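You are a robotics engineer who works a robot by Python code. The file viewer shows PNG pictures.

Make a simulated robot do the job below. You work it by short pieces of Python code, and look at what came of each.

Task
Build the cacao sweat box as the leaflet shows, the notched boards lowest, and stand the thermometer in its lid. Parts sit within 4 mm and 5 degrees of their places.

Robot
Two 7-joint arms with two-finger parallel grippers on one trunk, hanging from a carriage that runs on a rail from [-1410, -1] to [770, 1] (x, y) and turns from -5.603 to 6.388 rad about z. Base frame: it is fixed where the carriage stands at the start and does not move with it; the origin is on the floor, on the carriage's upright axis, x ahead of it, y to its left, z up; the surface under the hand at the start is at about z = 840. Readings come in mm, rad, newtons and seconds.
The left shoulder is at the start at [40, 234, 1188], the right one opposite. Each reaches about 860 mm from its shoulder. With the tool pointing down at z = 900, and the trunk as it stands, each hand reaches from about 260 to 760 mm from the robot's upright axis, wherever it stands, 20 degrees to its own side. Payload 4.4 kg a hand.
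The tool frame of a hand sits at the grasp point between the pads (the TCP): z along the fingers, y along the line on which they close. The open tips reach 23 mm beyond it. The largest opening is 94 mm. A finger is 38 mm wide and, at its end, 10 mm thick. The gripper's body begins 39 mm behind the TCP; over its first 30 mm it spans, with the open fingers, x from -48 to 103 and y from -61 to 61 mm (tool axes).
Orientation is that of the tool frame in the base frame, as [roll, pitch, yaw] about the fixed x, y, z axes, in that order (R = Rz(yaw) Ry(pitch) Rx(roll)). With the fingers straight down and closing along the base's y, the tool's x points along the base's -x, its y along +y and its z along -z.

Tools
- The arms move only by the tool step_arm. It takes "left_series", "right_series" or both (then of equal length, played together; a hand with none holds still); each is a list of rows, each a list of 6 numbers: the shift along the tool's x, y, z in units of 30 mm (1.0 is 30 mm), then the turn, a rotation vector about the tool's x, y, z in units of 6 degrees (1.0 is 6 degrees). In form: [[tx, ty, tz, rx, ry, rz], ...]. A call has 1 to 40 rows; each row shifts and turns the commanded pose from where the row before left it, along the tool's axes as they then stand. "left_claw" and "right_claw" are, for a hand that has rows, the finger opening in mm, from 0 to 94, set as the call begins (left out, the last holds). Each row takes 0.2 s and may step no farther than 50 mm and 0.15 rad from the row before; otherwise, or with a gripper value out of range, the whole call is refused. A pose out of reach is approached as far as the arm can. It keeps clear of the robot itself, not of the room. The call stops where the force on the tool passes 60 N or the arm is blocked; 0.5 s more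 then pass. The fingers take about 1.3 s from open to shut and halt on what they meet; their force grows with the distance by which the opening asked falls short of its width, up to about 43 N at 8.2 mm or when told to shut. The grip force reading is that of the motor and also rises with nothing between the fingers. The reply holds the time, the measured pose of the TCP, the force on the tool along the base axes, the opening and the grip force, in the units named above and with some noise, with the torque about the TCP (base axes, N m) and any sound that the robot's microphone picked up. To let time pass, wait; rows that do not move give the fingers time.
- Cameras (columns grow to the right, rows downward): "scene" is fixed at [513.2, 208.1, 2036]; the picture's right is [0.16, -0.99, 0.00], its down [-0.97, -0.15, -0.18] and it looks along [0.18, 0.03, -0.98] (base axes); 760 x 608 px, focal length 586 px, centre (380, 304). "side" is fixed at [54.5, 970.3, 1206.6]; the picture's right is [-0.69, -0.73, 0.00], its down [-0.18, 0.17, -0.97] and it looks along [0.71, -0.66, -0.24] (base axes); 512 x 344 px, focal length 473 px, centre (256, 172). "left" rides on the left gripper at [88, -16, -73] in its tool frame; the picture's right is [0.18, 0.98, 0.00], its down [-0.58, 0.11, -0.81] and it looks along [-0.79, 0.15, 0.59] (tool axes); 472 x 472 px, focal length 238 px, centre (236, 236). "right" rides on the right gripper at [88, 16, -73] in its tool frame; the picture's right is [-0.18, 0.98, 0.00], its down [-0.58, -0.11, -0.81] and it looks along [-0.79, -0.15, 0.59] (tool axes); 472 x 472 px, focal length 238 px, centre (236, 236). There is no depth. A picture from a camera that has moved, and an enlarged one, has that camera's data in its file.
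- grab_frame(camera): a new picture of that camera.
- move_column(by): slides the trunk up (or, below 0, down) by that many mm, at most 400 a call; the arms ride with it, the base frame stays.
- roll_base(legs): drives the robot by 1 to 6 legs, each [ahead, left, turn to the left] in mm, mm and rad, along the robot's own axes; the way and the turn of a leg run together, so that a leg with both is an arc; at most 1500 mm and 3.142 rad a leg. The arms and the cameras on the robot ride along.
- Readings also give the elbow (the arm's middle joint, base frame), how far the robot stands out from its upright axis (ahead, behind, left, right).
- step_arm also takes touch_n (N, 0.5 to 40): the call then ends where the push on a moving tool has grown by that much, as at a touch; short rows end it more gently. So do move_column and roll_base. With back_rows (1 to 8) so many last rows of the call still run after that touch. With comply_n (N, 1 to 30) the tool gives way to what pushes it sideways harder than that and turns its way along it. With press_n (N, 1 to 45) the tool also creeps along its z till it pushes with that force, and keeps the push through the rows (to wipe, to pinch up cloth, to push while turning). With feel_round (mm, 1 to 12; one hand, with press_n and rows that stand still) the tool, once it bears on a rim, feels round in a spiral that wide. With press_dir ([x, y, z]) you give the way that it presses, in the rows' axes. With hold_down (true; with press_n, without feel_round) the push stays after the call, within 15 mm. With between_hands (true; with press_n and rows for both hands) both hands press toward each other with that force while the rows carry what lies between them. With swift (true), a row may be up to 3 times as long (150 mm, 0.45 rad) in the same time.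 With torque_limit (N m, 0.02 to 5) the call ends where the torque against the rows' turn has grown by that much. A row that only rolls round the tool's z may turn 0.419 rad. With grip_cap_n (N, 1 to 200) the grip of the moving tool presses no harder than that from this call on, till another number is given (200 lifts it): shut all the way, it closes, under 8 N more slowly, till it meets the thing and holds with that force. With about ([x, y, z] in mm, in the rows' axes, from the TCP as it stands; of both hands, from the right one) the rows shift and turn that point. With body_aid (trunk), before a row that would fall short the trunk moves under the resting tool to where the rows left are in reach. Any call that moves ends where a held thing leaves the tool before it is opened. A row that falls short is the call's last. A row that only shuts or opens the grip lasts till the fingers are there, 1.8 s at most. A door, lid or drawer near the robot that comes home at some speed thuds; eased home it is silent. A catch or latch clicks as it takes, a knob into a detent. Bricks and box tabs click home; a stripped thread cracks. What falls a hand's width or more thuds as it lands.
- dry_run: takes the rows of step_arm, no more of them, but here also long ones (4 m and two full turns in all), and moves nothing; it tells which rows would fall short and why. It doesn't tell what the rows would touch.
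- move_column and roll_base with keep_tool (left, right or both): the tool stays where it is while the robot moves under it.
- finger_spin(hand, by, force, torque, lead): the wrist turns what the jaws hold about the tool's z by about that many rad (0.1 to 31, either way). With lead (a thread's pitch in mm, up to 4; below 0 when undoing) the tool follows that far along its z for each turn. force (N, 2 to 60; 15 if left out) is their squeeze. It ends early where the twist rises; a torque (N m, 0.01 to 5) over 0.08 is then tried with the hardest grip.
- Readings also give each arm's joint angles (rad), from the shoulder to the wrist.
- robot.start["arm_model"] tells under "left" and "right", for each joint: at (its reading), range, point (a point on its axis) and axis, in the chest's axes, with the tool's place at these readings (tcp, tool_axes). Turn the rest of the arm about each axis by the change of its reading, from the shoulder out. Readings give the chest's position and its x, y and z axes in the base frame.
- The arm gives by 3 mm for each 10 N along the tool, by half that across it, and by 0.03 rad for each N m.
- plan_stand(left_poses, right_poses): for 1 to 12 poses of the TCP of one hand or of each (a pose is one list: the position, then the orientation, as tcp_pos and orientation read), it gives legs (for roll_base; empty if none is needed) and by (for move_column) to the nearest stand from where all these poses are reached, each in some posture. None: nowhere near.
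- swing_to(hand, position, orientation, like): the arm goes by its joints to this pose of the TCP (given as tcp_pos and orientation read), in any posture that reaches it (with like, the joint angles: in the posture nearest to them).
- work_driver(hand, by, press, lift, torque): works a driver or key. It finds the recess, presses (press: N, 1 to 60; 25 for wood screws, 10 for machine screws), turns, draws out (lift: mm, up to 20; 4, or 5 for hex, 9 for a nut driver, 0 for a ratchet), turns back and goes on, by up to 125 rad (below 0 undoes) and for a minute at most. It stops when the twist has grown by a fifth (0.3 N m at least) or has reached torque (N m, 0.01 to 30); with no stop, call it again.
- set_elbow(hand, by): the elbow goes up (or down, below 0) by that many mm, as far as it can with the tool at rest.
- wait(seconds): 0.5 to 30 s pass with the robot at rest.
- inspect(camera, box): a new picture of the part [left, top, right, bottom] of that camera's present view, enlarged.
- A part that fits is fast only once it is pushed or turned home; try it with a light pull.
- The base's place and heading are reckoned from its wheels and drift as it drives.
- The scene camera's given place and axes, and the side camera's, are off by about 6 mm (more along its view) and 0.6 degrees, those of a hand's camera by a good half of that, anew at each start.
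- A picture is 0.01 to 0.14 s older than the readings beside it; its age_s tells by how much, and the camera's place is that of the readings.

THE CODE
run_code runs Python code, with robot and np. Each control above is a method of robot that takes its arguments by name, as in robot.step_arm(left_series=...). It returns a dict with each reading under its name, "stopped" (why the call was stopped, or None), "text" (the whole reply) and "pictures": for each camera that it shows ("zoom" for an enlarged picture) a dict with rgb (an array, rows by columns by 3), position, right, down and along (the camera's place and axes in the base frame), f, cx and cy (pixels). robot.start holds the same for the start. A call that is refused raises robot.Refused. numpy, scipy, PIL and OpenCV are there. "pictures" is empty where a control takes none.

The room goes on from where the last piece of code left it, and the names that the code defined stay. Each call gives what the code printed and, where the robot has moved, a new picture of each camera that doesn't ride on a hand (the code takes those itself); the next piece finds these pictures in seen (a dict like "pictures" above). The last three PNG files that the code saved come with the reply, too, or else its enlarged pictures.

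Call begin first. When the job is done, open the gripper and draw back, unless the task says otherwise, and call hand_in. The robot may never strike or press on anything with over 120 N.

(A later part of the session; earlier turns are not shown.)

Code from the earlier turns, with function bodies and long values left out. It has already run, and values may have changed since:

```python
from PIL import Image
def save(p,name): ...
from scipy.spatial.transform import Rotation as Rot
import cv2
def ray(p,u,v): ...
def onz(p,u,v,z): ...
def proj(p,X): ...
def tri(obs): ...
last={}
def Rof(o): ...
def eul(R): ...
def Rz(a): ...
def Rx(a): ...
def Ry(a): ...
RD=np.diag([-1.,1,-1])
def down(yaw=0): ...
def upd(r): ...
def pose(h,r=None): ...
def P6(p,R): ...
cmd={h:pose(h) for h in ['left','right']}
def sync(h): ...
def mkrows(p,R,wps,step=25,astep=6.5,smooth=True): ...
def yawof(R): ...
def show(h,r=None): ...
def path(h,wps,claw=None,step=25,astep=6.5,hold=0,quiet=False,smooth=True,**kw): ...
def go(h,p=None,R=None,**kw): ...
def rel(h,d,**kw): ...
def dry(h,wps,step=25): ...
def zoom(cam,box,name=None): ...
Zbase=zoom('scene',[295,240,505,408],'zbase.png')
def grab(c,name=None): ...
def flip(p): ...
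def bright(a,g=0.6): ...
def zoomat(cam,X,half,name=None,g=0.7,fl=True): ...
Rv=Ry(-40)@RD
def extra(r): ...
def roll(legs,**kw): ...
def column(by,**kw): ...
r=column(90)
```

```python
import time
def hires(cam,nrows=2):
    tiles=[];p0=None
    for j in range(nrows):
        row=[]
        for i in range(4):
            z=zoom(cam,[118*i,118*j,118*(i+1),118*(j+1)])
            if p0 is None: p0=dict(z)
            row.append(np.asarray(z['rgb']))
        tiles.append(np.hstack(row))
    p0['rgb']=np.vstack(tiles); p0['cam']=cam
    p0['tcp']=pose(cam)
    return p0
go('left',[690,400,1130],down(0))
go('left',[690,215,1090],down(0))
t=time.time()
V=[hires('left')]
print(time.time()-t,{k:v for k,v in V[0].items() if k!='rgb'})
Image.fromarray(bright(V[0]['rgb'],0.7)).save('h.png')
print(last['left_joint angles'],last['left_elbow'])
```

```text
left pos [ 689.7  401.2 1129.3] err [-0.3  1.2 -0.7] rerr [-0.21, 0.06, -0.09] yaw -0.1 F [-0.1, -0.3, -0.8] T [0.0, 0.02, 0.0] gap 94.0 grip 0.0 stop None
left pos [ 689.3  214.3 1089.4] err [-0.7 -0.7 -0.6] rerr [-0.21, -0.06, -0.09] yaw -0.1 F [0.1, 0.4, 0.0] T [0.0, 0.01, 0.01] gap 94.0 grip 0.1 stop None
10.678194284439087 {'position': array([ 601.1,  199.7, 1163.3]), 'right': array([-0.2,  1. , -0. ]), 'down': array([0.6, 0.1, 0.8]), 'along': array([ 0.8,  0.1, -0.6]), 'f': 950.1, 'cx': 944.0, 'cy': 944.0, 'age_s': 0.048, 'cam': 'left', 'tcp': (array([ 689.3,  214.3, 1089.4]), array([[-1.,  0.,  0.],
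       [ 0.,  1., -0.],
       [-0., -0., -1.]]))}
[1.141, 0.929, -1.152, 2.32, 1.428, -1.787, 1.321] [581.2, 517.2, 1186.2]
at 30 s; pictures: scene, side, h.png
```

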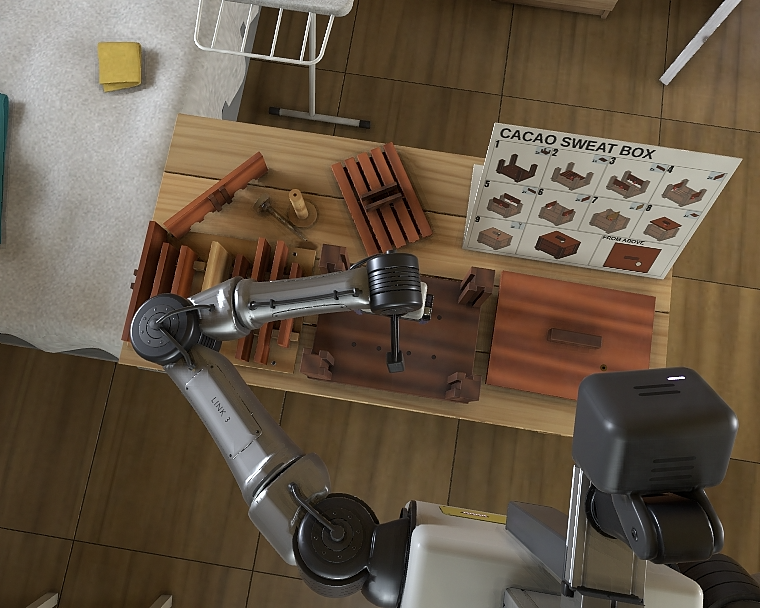

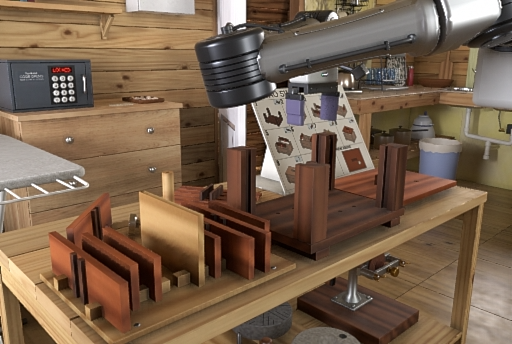

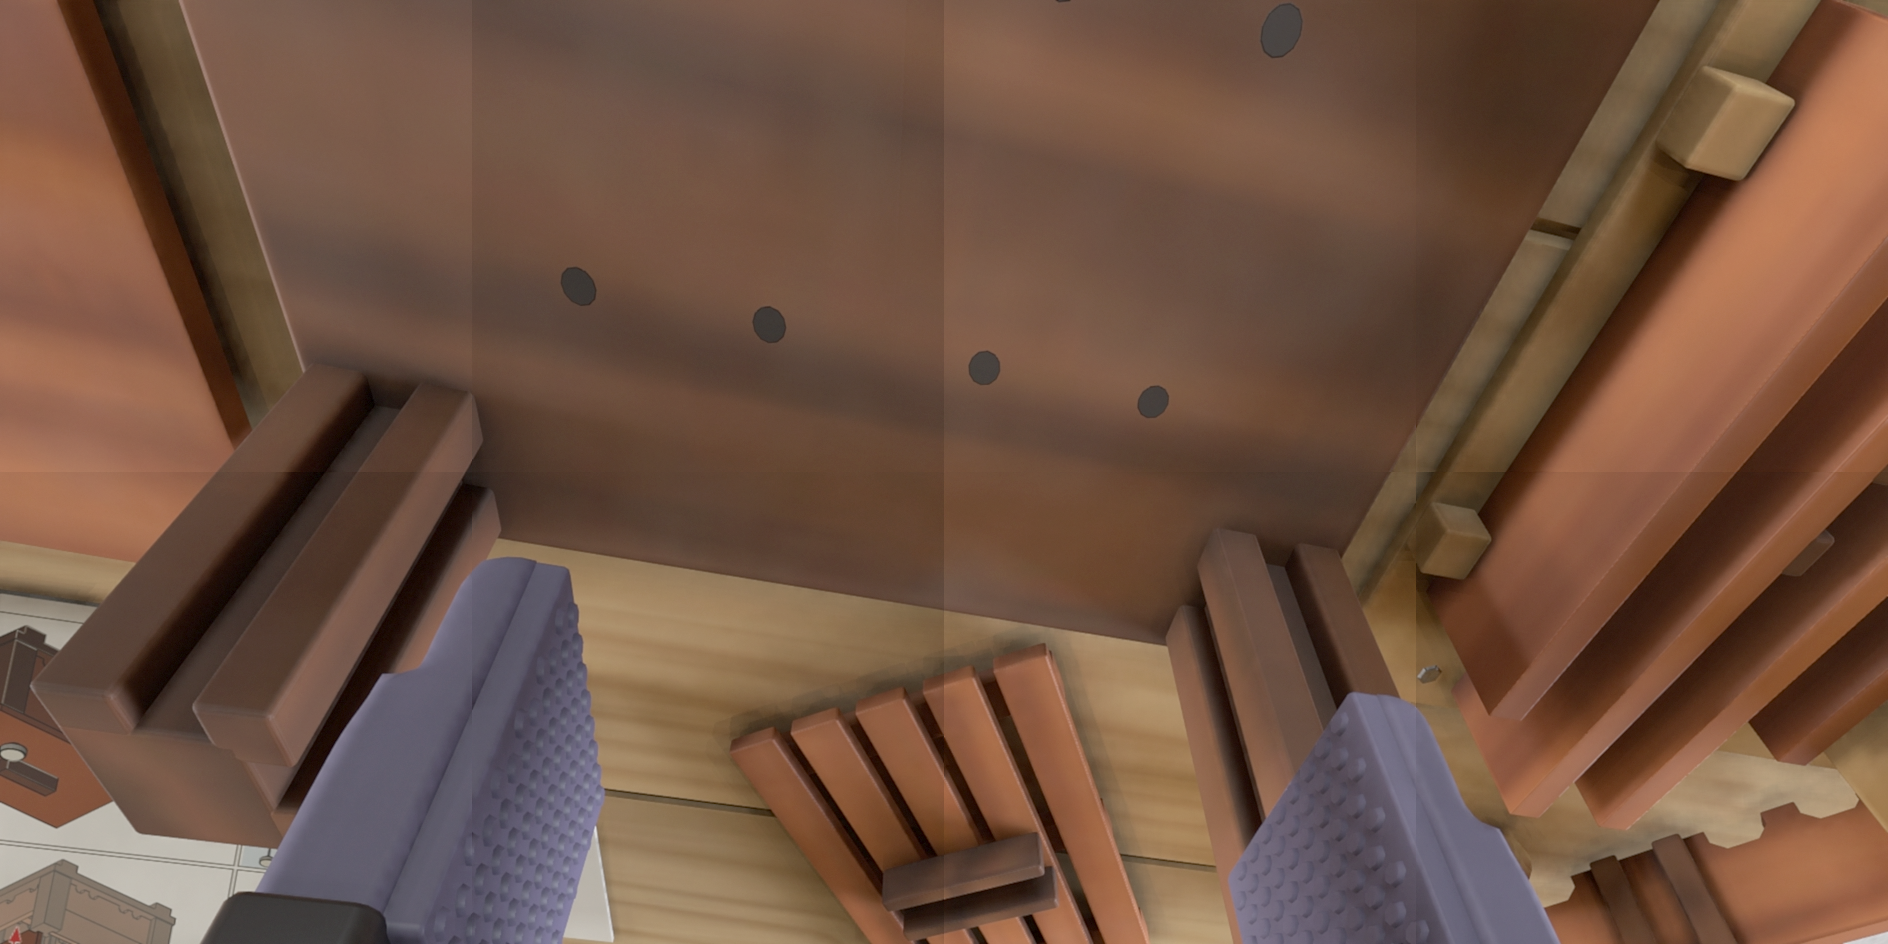

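```python
poses=[([640,215,1090],down(0)),([660,260,1080],down(-45)),([690,270,1090],down(-90)),([690,200,1120],down(-90)@Ry(-15)),([690,205,1100],down(0)@Ry(-20)),([660,160,1085],down(45)),([690,140,1090],down(90)),([700,230,1110],down(90)@Ry(-15))]
dry('left',poses)
```

```text
15 rows: every row is in reach
at 30 s; pictures: scene, side
```

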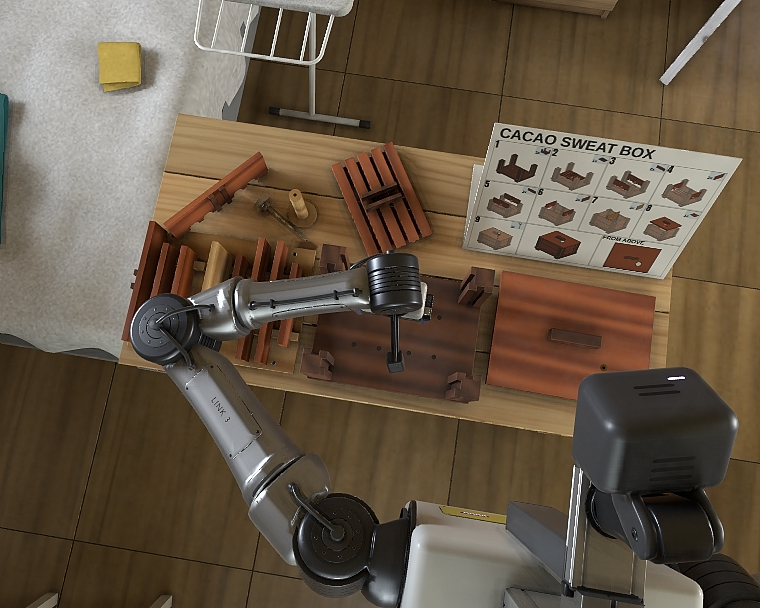

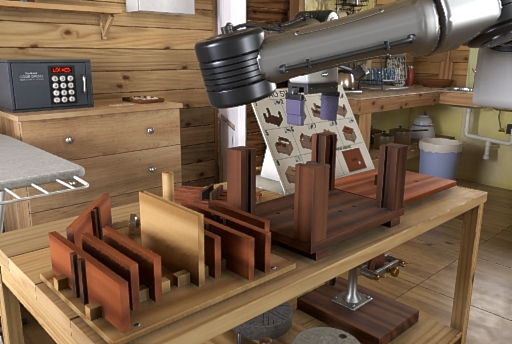

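```python
poses=[([640,215,1090],down(0)),([660,260,1080],down(-45)),([690,270,1090],down(-90)),([690,200,1110],down(-90)@Ry(20)),([700,205,1090],down(0)@Ry(15)),([660,160,1085],down(45)),([690,140,1090],down(90)),([700,220,1110],down(90)@Ry(20))]
d=dry('left',poses)
if 'every row' in d['text']:
    for p_,R_ in poses:
        go('left',p_,R_,hold=3); upd(robot.wait(seconds=0.6)); V.append(hires('left'))
        print(last['left_joint angles'],last['left_elbow'],last['chest position'])
    Image.fromarray(bright(np.vstack([np.hstack([cv2.resize(V[1+2*j+i]['rgb'],None,fx=.4,fy=.4,interpolation=cv2.INTER_AREA) for i in range(2)]) for j in range(4)]),0.7)).save('h.png')
```

```text
15 rows: every row is in reach
left pos [ 637.8  214.3 1090.2] err [-2.2 -0.7  0.2] rerr [-0.21, -0.06, -0.09] yaw -0.1 F [-0.48, 0.12, 0.02] T [0.01, -0.04, 0.02] gap 94.0 grip 0.0 stop None
[1.112, 0.97, -1.147, 2.482, 1.442, -1.787, 1.44] [567.2, 526.7, 1183.3] [311.2, 0.2, 1277.4]
left pos [ 659.   260.  1079.6] err [-1.   0.  -0.4] rerr [-0.39, -0.1, -0.01] yaw -45.0 F [0.03, -0.13, 0.2] T [-0.01, 0.04, -0.01] gap 94.0 grip 0.0 stop None
[1.091, 1.112, -1.148, 2.412, 1.424, -1.709, 0.461] [525.5, 555.3, 1200.5] [311.2, 0.2, 1277.4]
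left pos [ 690.3  271.3 1091.6] err [0.3 1.3 1.6] rerr [-0.23, 0.09, 0.01] yaw -90.0 F [-0.02, 0.0, 0.01] T [0.0, 0.0, -0.02] gap 94.0 grip 0.2 stop None
[1.159, 1.103, -1.171, 2.316, 1.457, -1.709, -0.4] [532.6, 555.3, 1211.4] [311.4, 0.2, 1276.6]
left pos [ 688.2  199.9 1111.3] err [-1.8 -0.1  1.3] rerr [-0.06, 0.25, 0.04] yaw -90.0 F [-0.06, 0.15, 0.1] T [-0.03, -0.02, 0.0] gap 94.0 grip 0.1 stop None
[1.511, 0.756, -1.566, 2.285, 1.503, -1.922, -0.045] [643.3, 466.8, 1262.4] [311.2, -0.3, 1281.8]
left pos [ 700.1  205.1 1090.6] err [0.1 0.1 0.6] rerr [-0.14, 0.01, -0.11] yaw -0.1 F [0.18, -0.29, -0.14] T [0.0, 0.02, 0.02] gap 94.0 grip 0.1 stop None
[1.604, 0.885, -1.7, 2.143, 1.78, -1.553, 1.244] [613.5, 504.9, 1281.8] [310.9, 0.8, 1274.4]
left pos [ 657.9  161.4 1084.8] err [-2.1  1.4 -0.2] rerr [-0.02, -0.02, -0.1] yaw 44.9 F [0.25, 0.03, -0.08] T [-0.02, -0.02, 0.02] gap 94.0 grip 0.0 stop None
[1.604, 0.813, -1.71, 2.393, 1.501, -1.471, 2.363] [629.1, 482.5, 1281.6] [310.9, 0.8, 1274.4]
left pos [ 689.4  141.  1091.5] err [-0.6  1.   1.5] rerr [-0.11, -0.21, 0.16] yaw 90.2 F [0.2, 0.19, 0.07] T [0.02, 0.0, -0.01] gap 94.0 grip 0.0 stop None
[2.318, 0.34, -2.553, 2.283, 1.841, -0.667, 3.019] [631.7, 344.4, 1503.0] [311.2, -1.4, 1280.3]
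left pos [ 698.   219.4 1110.8] err [-2.  -0.6  0.8] rerr [0.0, 0.14, -0.18] yaw 89.8 F [0.27, -0.03, 0.38] T [0.04, 0.01, -0.01] gap 94.0 grip 0.0 stop None
[2.22, 0.972, -2.409, 2.283, 1.866, -0.831, 2.597] [548.1, 533.0, 1395.5] [310.7, 0.6, 1276.5]
at 56 s; pictures: scene, side, h.png
```

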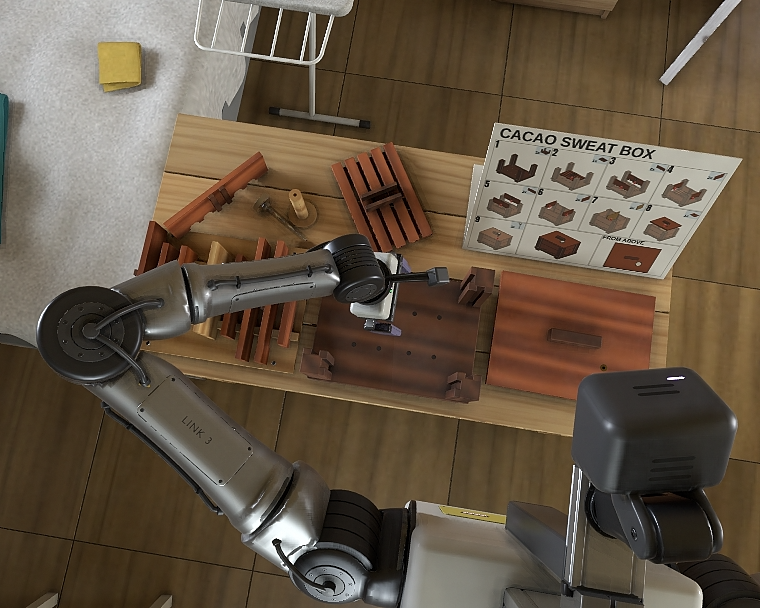

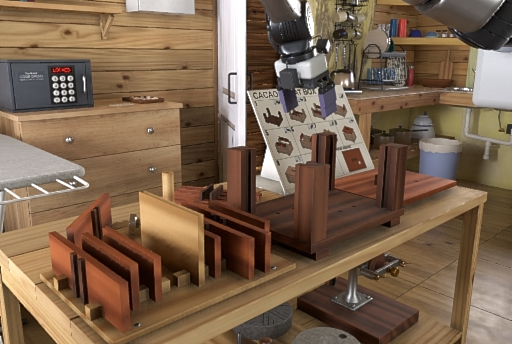

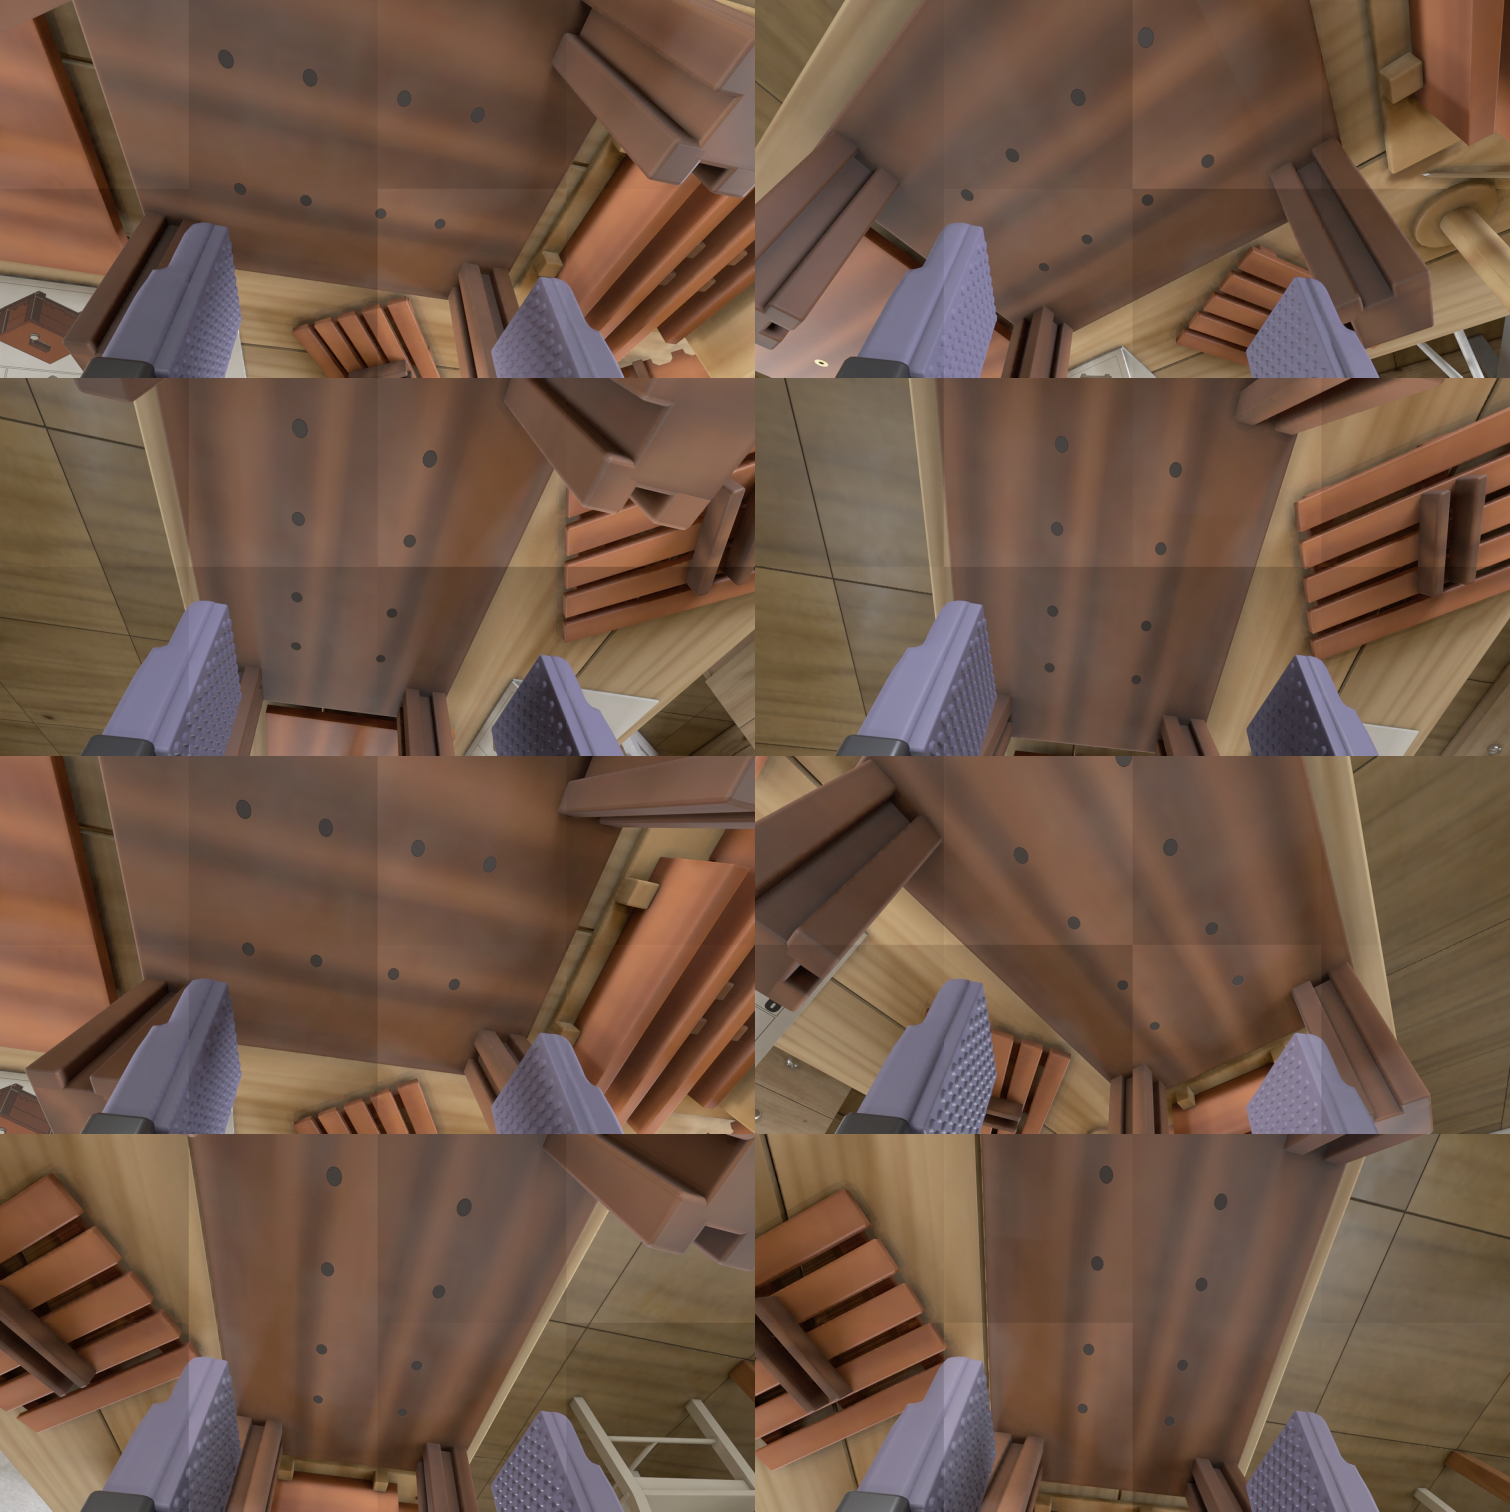

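```python
from scipy.optimize import least_squares
from scipy import ndimage as ndi
def refine_dot(img,u,v,rad=45):
    # ellipse fit to the dot outline along radial profiles
    a=np.asarray(img,float)
    H,W=a.shape[:2]
    red=(a[...,0]-a[...,2])/(a[...,0]+a[...,2]+10)
    x0,x1,y0,y1=int(max(0,u-rad)),int(min(W,u+rad)),int(max(0,v-rad)),int(min(H,v+rad))
    if x1-x0<20 or y1-y0<20: return None
    sub=ndi.gaussian_filter(red[y0:y1,x0:x1],1.0); lum=ndi.gaussian_filter(a[y0:y1,x0:x1,0],1.0)
    lo=np.percentile(sub,3); hi=np.median(sub)
    if hi-lo<0.03: return None
    m=sub<(lo+hi)/2
    lab,n=ndi.label(m); best=None
    for k in range(1,n+1):
        mk=ndi.binary_fill_holes(lab==k); ar=mk.sum()
        if ar<150: continue
        if mk[0].any() or mk[-1].any() or mk[:,0].any() or mk[:,-1].any(): continue
        c=max(cv2.findContours(mk.astype(np.uint8),cv2.RETR_EXTERNAL,cv2.CHAIN_APPROX_NONE)[0],key=len)
        e=cv2.fitEllipse(c)
        q=abs(np.pi*(e[1][0]+1)*(e[1][1]+1)/4/ar-1)
        if q<0.06 and (best is None or ar>best[2]): best=(e[0][0]+x0+.5,e[0][1]+y0+.5,ar)
    return best
dots0=np.array([onz(Zbase,u,v,873) for u,v in [(237,236),(326,250),(433,267),(522,281),(213,378),(303,392),(412,409),(502,424)]])
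print(dots0)
obs=[]
for i,p in enumerate(V):
    for j,X in enumerate(dots0):
        u,v=proj(p,X)
        if -20<u<1900 and -20<v<960:
            b=refine_dot(p['rgb'],u,v,75)
            if b: obs.append((i,j,b[0],b[1]))
print(len(obs),[sum(o[0]==i for o in obs) for i in range(len(V))])
# nominal mount
def mount(p):
    t,R=p['tcp']; C=np.array([p['right'],p['down'],p['along']]).T
    return R.T@(np.array(p['position'])-t), R.T@C
np.set_printoptions(precision=3)
for p in V[:4]: print(*mount(p))
np.set_printoptions(precision=1)
```

```text
[[715.4 279.8 873. ]
 [715.3 229.6 873. ]
 [715.1 169.4 873. ]
 [715.  119.4 873. ]
 [635.  280.  873. ]
 [635.1 229.9 873. ]
 [635.1 169.3 873. ]
 [634.7 119.4 873. ]]
55 [5, 6, 6, 6, 6, 8, 6, 6, 6]
[ 88.103 -15.006 -73.935] [[ 0.183 -0.582 -0.792]
 [ 0.983  0.108  0.148]
 [-0.    -0.806  0.592]]
[ 87.448 -16.402 -73.054] [[ 0.185 -0.58  -0.793]
 [ 0.983  0.109  0.15 ]
 [-0.    -0.807  0.591]]
[ 86.593 -16.338 -75.063] [[ 0.185 -0.582 -0.792]
 [ 0.983  0.111  0.148]
 [ 0.002 -0.806  0.592]]
[ 85.515 -18.298 -72.214] [[ 0.186 -0.58  -0.793]
 [ 0.982  0.109  0.151]
 [-0.001 -0.807  0.59 ]]
at 56 s; pictures: none, as the robot has not moved
```

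```python
cmds=[(np.array([690,215,1090.]),down(0))]+[(np.array(a,float),b) for a,b in poses]
M0t=np.array([88.,-16,-73]); M0R=Rot.from_matrix(np.mean([mount(p)[1] for p in V],0)).as_matrix()
def campose(i,src):
    p=V[i]
    if src=='pic': return np.array(p['position'],float),np.array([p['right'],p['down'],p['along']]).T
    t,R=p['tcp'] if src=='tcp' else cmds[i]
    return t+R@M0t,R@M0R
DY=np.array([80,30,-30,-80,80,30,-30,-80.]);DX=np.array([40.]*4+[-40.]*4)
def dots(b): 
    return (Rz(b[3])@np.stack([DX,DY,0*DX])).T+b[:3]
def res(x,src):
    D=dots(x[6:10]); out=[]
    for i,j,u,v in obs:
        c,C=campose(i,src); c=c+C@x[:3]; C=C@Rot.from_rotvec(np.radians(x[3:6])).as_matrix()
        q=C.T@(D[j]-c); p=V[i]
        out+= [p['cx']+p['f']*q[0]/q[2]-u,p['cy']+p['f']*q[1]/q[2]-v]
    return np.array(out)
for src in ['pic','tcp','cmd']:
    s=least_squares(res,np.r_[np.zeros(6),675,200,873,0],args=(src,),loss='soft_l1',f_scale=3)
    print(src,np.round(s.x,2).tolist(),'rms px',np.sqrt(np.mean(s.fun**2)),'med',np.median(abs(s.fun)))
    e=s.fun.reshape(-1,2); I=np.array([o[0] for o in obs])
    print([np.round(e[I==i].mean(0),1).tolist() for i in range(len(V))])
print([ (np.round(mount(p)[0]-M0t,1)).tolist() for p in V])
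print([ np.round(p['tcp'][1]@(mount(p)[0]-M0t),1).tolist() for p in V])
```

```text
pic [-2.57, 4.03, -0.61, 0.22, 0.42, -0.05, 678.45, 200.54, 877.86, 0.42] rms px 2.58488453531272 med 1.7441378899719098
[[-1.3, 2.8], [-0.1, 3.8], [0.2, -5.9], [-1.5, -0.1], [-3.9, 0.2], [2.5, 3.0], [-0.4, -1.2], [1.0, -1.2], [1.9, -2.6]]
tcp [0.72, -3.82, 0.55, -0.81, -0.75, 0.74, 678.93, 201.13, 873.03, -0.94] rms px 3.002673642023884 med 1.9855783956928121
[[0.3, 0.4], [0.8, 4.9], [0.2, -0.4], [-3.6, 1.6], [3.0, -0.4], [1.3, -2.9], [-5.0, -1.3], [3.7, -2.3], [-4.1, 4.2]]
cmd [-1.39, 1.22, 1.19, -0.09, -0.03, 0.0, 680.38, 201.16, 874.41, 0.08] rms px 1.4721075153435512 med 1.1863095343164787
[[-0.1, 0.6], [-1.5, -1.8], [-0.3, 1.3], [1.8, 1.4], [-1.4, -2.2], [2.0, 0.4], [-1.2, -1.2], [-0.6, -0.4], [1.1, 1.6]]
[[0.1, 1.0, -0.9], [-0.6, -0.4, -0.1], [-1.4, -0.3, -2.1], [-2.5, -2.3, 0.8], [-0.3, 0.2, 1.1], [1.5, -0.9, -0.1], [-0.8, -0.8, -0.7], [0.3, 0.5, -1.2], [-1.7, -1.4, -1.2]]
[[-0.1, 1.0, 0.9], [0.6, -0.4, 0.1], [0.8, -1.2, 2.1], [-2.3, -2.5, -0.8], [0.2, 0.1, -1.1], [-1.5, -0.9, 0.5], [1.1, -0.0, 0.7], [-0.5, -0.3, 1.2], [1.4, 2.0, 0.5]]
at 56 s; pictures: none, as the robot has not moved
```

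```python
s=least_squares(res,np.r_[np.zeros(6),675,200,873,0],args=('cmd',),loss='soft_l1',f_scale=3)
MT={'left':(M0t+M0R@s.x[:3],M0R@Rot.from_rotvec(np.radians(s.x[3:6])).as_matrix())}
print(MT['left'][0]); B=s.x[6:10].copy()
def fix(p,T,h='left'):
    t,R=T; C=R@MT[h][1]; p['position']=t+R@MT[h][0]; p['right'],p['down'],p['along']=C.T; p['T']=(t.copy(),R.copy()); return p
for i,p in enumerate(V): fix(p,cmds[i])
def snap(h='left',nrows=2):
    upd(robot.wait(seconds=0.5))
    return fix(hires(h,nrows),cmd[h],h)
def rect(p,O,ex,ey,w,h,s=8,g=0.6):
    # picture of the plane O+a*ex+b*ey ; a to the right, b up; s px/mm
    a=(np.arange(int(w*s))+.5)/s-w/2; b=h/2-(np.arange(int(h*s))+.5)/s
    A,Bb=np.meshgrid(a,b); X=np.array(O,float)+A[...,None]*np.array(ex,float)+Bb[...,None]*np.array(ey,float)
    uv=proj(p,X).astype(np.float32)-.5
    bad=((X-p['position'])@np.array(p['along']))<1; uv[bad]=-10
    return bright(cv2.remap(np.asarray(p['rgb']).astype(np.uint8),uv[...,0],uv[...,1],cv2.INTER_CUBIC),g)
def grid(im,s,step=10,col=(0,255,255)):
    im=im.copy();H,W=im.shape[:2]
    for k in range(-40,41):
        x=int(round(W/2+k*step*s-.5)); y=int(round(H/2+k*step*s-.5))
        for kk in range(-40,41):
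            yy=int(round(H/2+kk*step*s-.5))
            if 0<=x<W and 0<=yy<H: cv2.drawMarker(im,(x,yy),(255,255,0) if k==0 and kk==0 else col,cv2.MARKER_CROSS,5,1)
    return im
def top(p,c,w,h,s=8,g=0.6,step=10): return grid(rect(p,c,[0,-1,0],[1,0,0],w,h,s,g),s,step)
rows_=[]
for (cx,cy,idx) in [(780,335,[2,3,6]),(780,65,[0,5,6]),(580,335,[1,6,8]),(580,65,[2,3,7])]:
    rows_.append(np.hstack([top(V[i],[cx,cy,1014],70,70,5) for i in idx]+[top(Zbase,[cx,cy,1014],70,70,5)]))
Image.fromarray(np.vstack(rows_)).save('h.png')
```

```text
[ 86.1 -17.1 -73.3]
at 56 s; pictures: h.png
```

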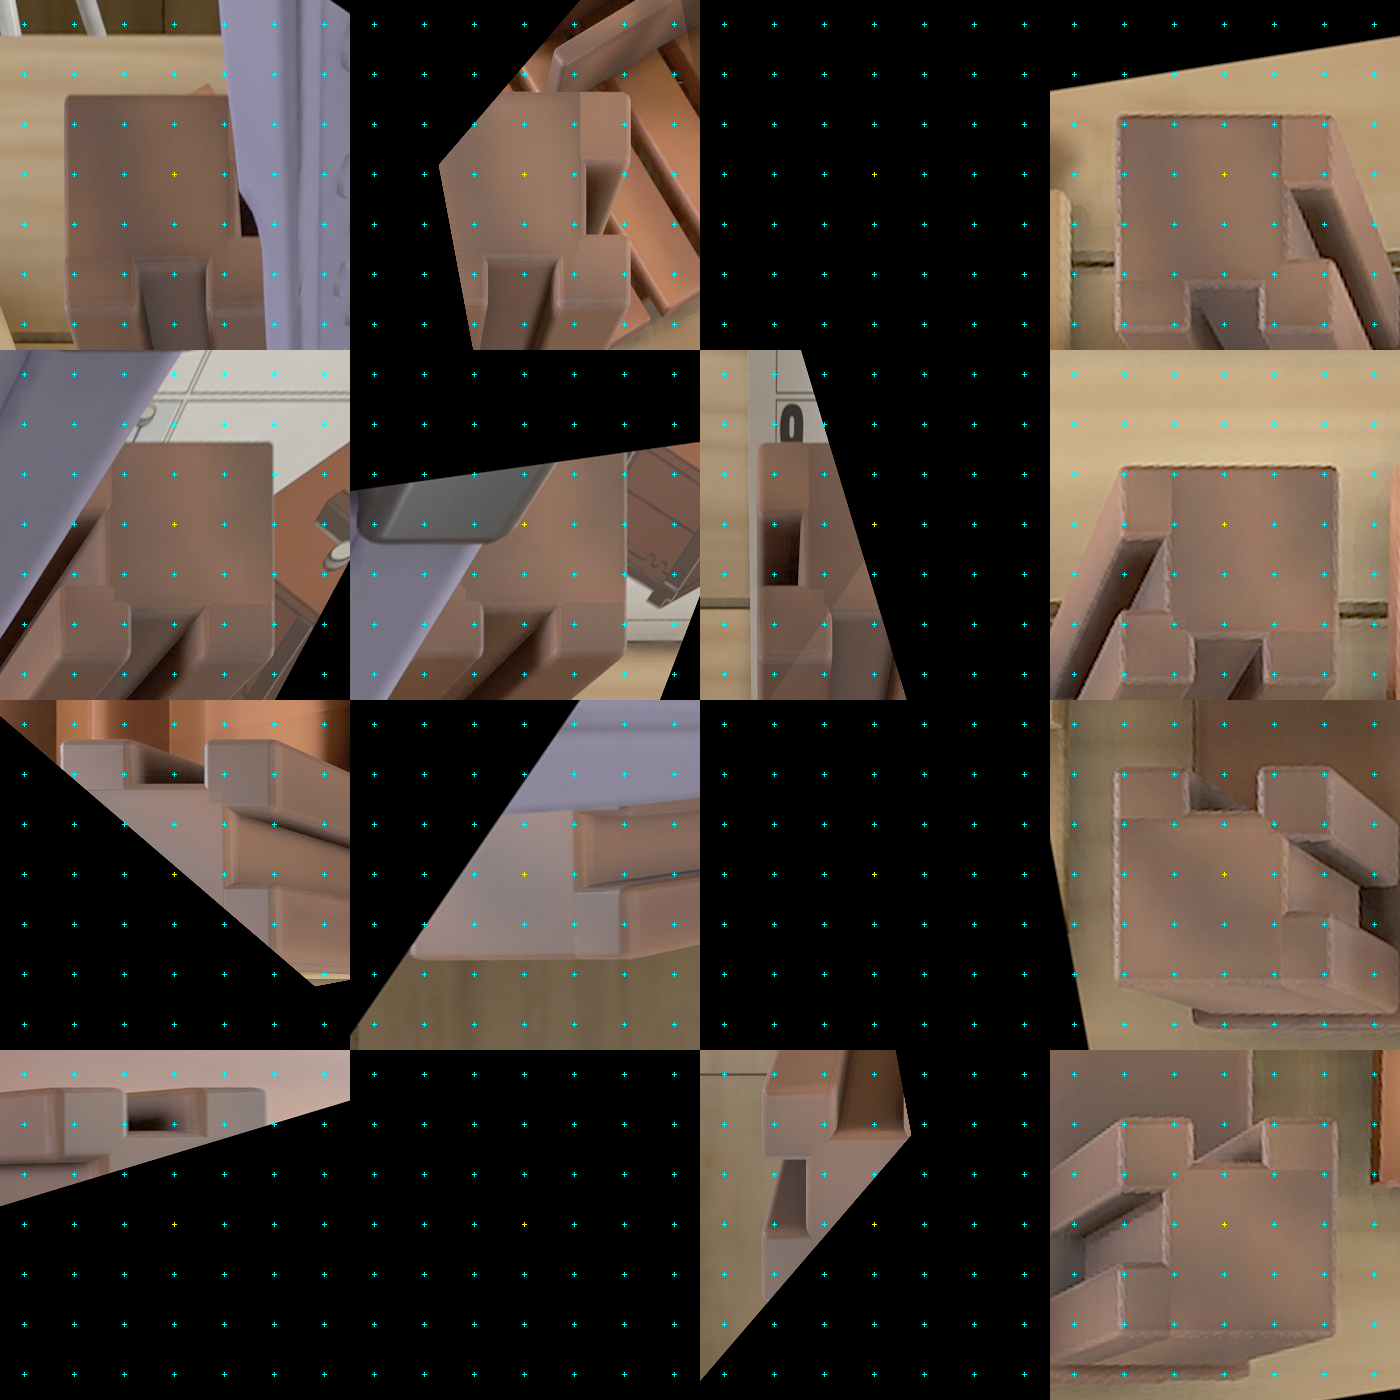

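```python
BC=np.array([680.3,201.1]); ZF=874.4; ZP=1014
ERR={'left':[],'right':[]}
_show=show
def show(h,r=None):
    _show(h,r); r=r or last
    if not r['stopped']:
        p,R=pose(h,r); ERR[h].append(np.r_[p-cmd[h][0],np.degrees(Rot.from_matrix(R@cmd[h][1].T).as_rotvec()),cmd[h][0]])
wps=[([720,260,1100],down(20)),([860,300,1060],down(-20)),([900,300,1000],down(-20))]
dry('left',wps+[([915,320,980],down(-56)),([935,330,990],down(-110))])
path('left',wps,hold=2); G1=snap()
go('left',[915,320,980],down(-56),hold=2); G2=snap()
go('left',[940,330,990],down(-110),hold=2); G3=snap()
print(last['left_joint angles'],last['left_elbow'])
Image.fromarray(np.hstack([top(p,[945,275,862],220,220,3) for p in [G1,G2,G3]])).save('h.png')
Image.fromarray(bright(G2['rgb'],.7)).save('h2.png')
```

```text
29 rows: every row is in reach
left pos [ 899.6  299.1 1000.1] err [-0.4 -0.9  0.1] rerr [-0.34, 0.0, 0.08] yaw -19.9 F [-0.13, 0.01, -0.82] T [0.0, -0.01, 0.03] gap 94.0 grip 0.1 stop None
left pos [914.7 319.2 980.5] err [-0.3 -0.8  0.5] rerr [-0.4, -0.02, 0.04] yaw -56.0 F [0.29, 0.39, 0.03] T [-0.03, 0.01, -0.03] gap 94.0 grip 0.0 stop None
left pos [940.2 329.  990.1] err [ 0.2 -1.   0.1] rerr [-0.15, 0.09, -0.04] yaw -110.0 F [0.43, 0.03, -0.05] T [0.01, -0.01, -0.01] gap 94.0 grip 0.1 stop None
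[1.578, 0.686, -1.993, 1.223, 1.731, -1.18, -1.417] [663.0, 448.2, 1271.3]
at 70 s; pictures: scene, side, h.png, h2.png
```

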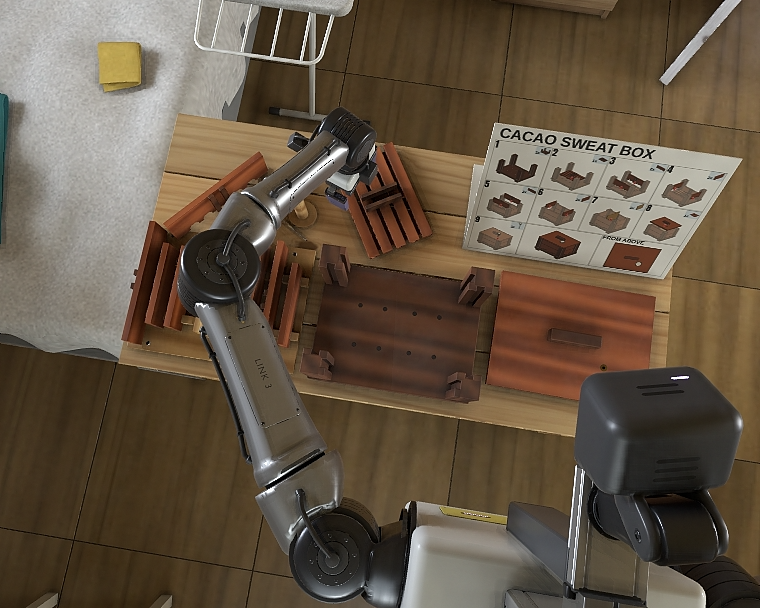

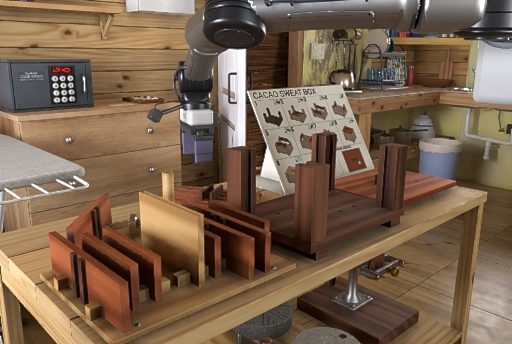

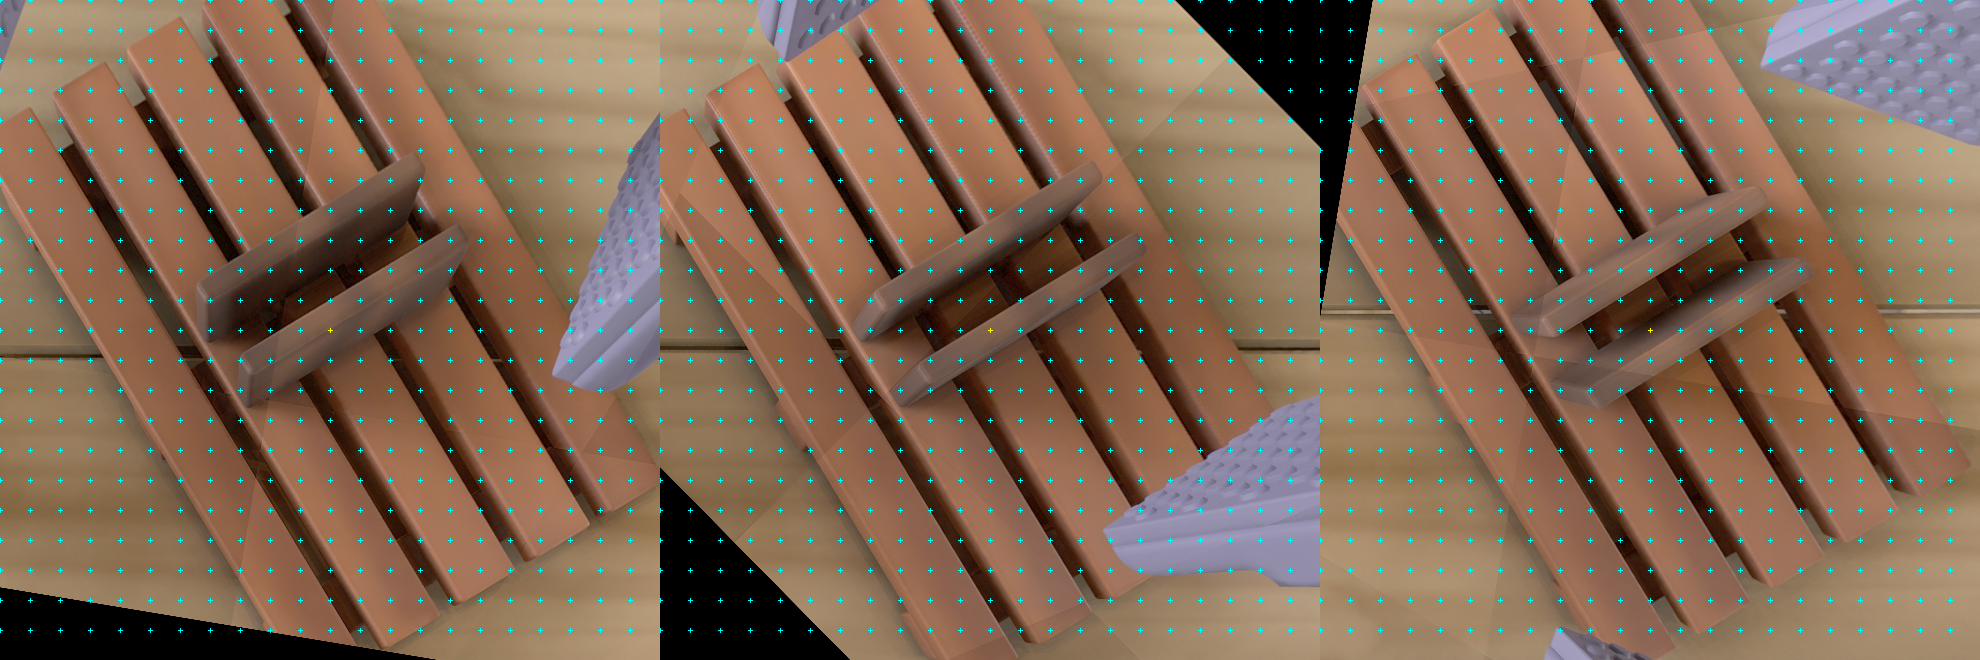

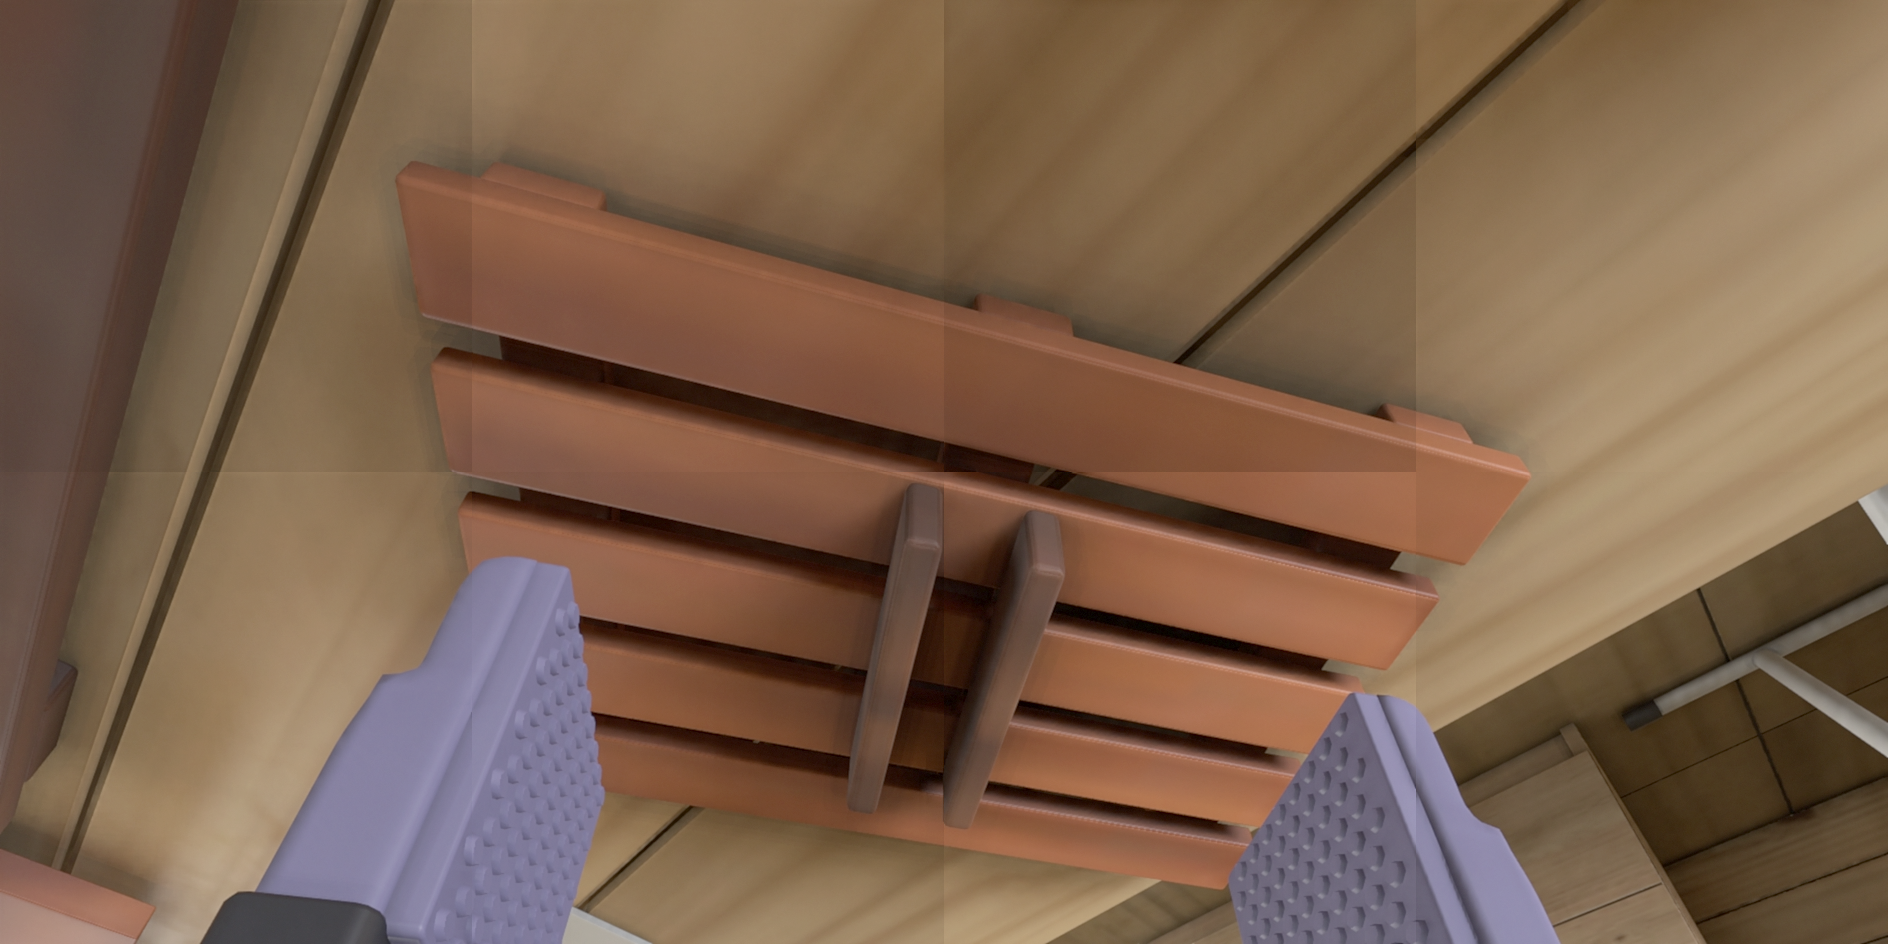

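```python
def topa(p,c,yaw,w,h,s=8,g=0.6,step=10):
    R=Rz(yaw); return grid(rect(p,c,-R[:,1],R[:,0],w,h,s,g),s,step)
gc=np.array([956,276.5]); gy=-59.3
Image.fromarray(np.vstack([topa(p,[*gc,859.5],gy,240,150,4) for p in [G1,G2,G3]])).save('h.png')
Image.fromarray(np.hstack([topa(p,[*gc,879],gy,60,110,6) for p in [G1,G2,G3,V[4],V[8]]])).save('h2.png')
```

```text
at 70 s; pictures: h.png, h2.png
```

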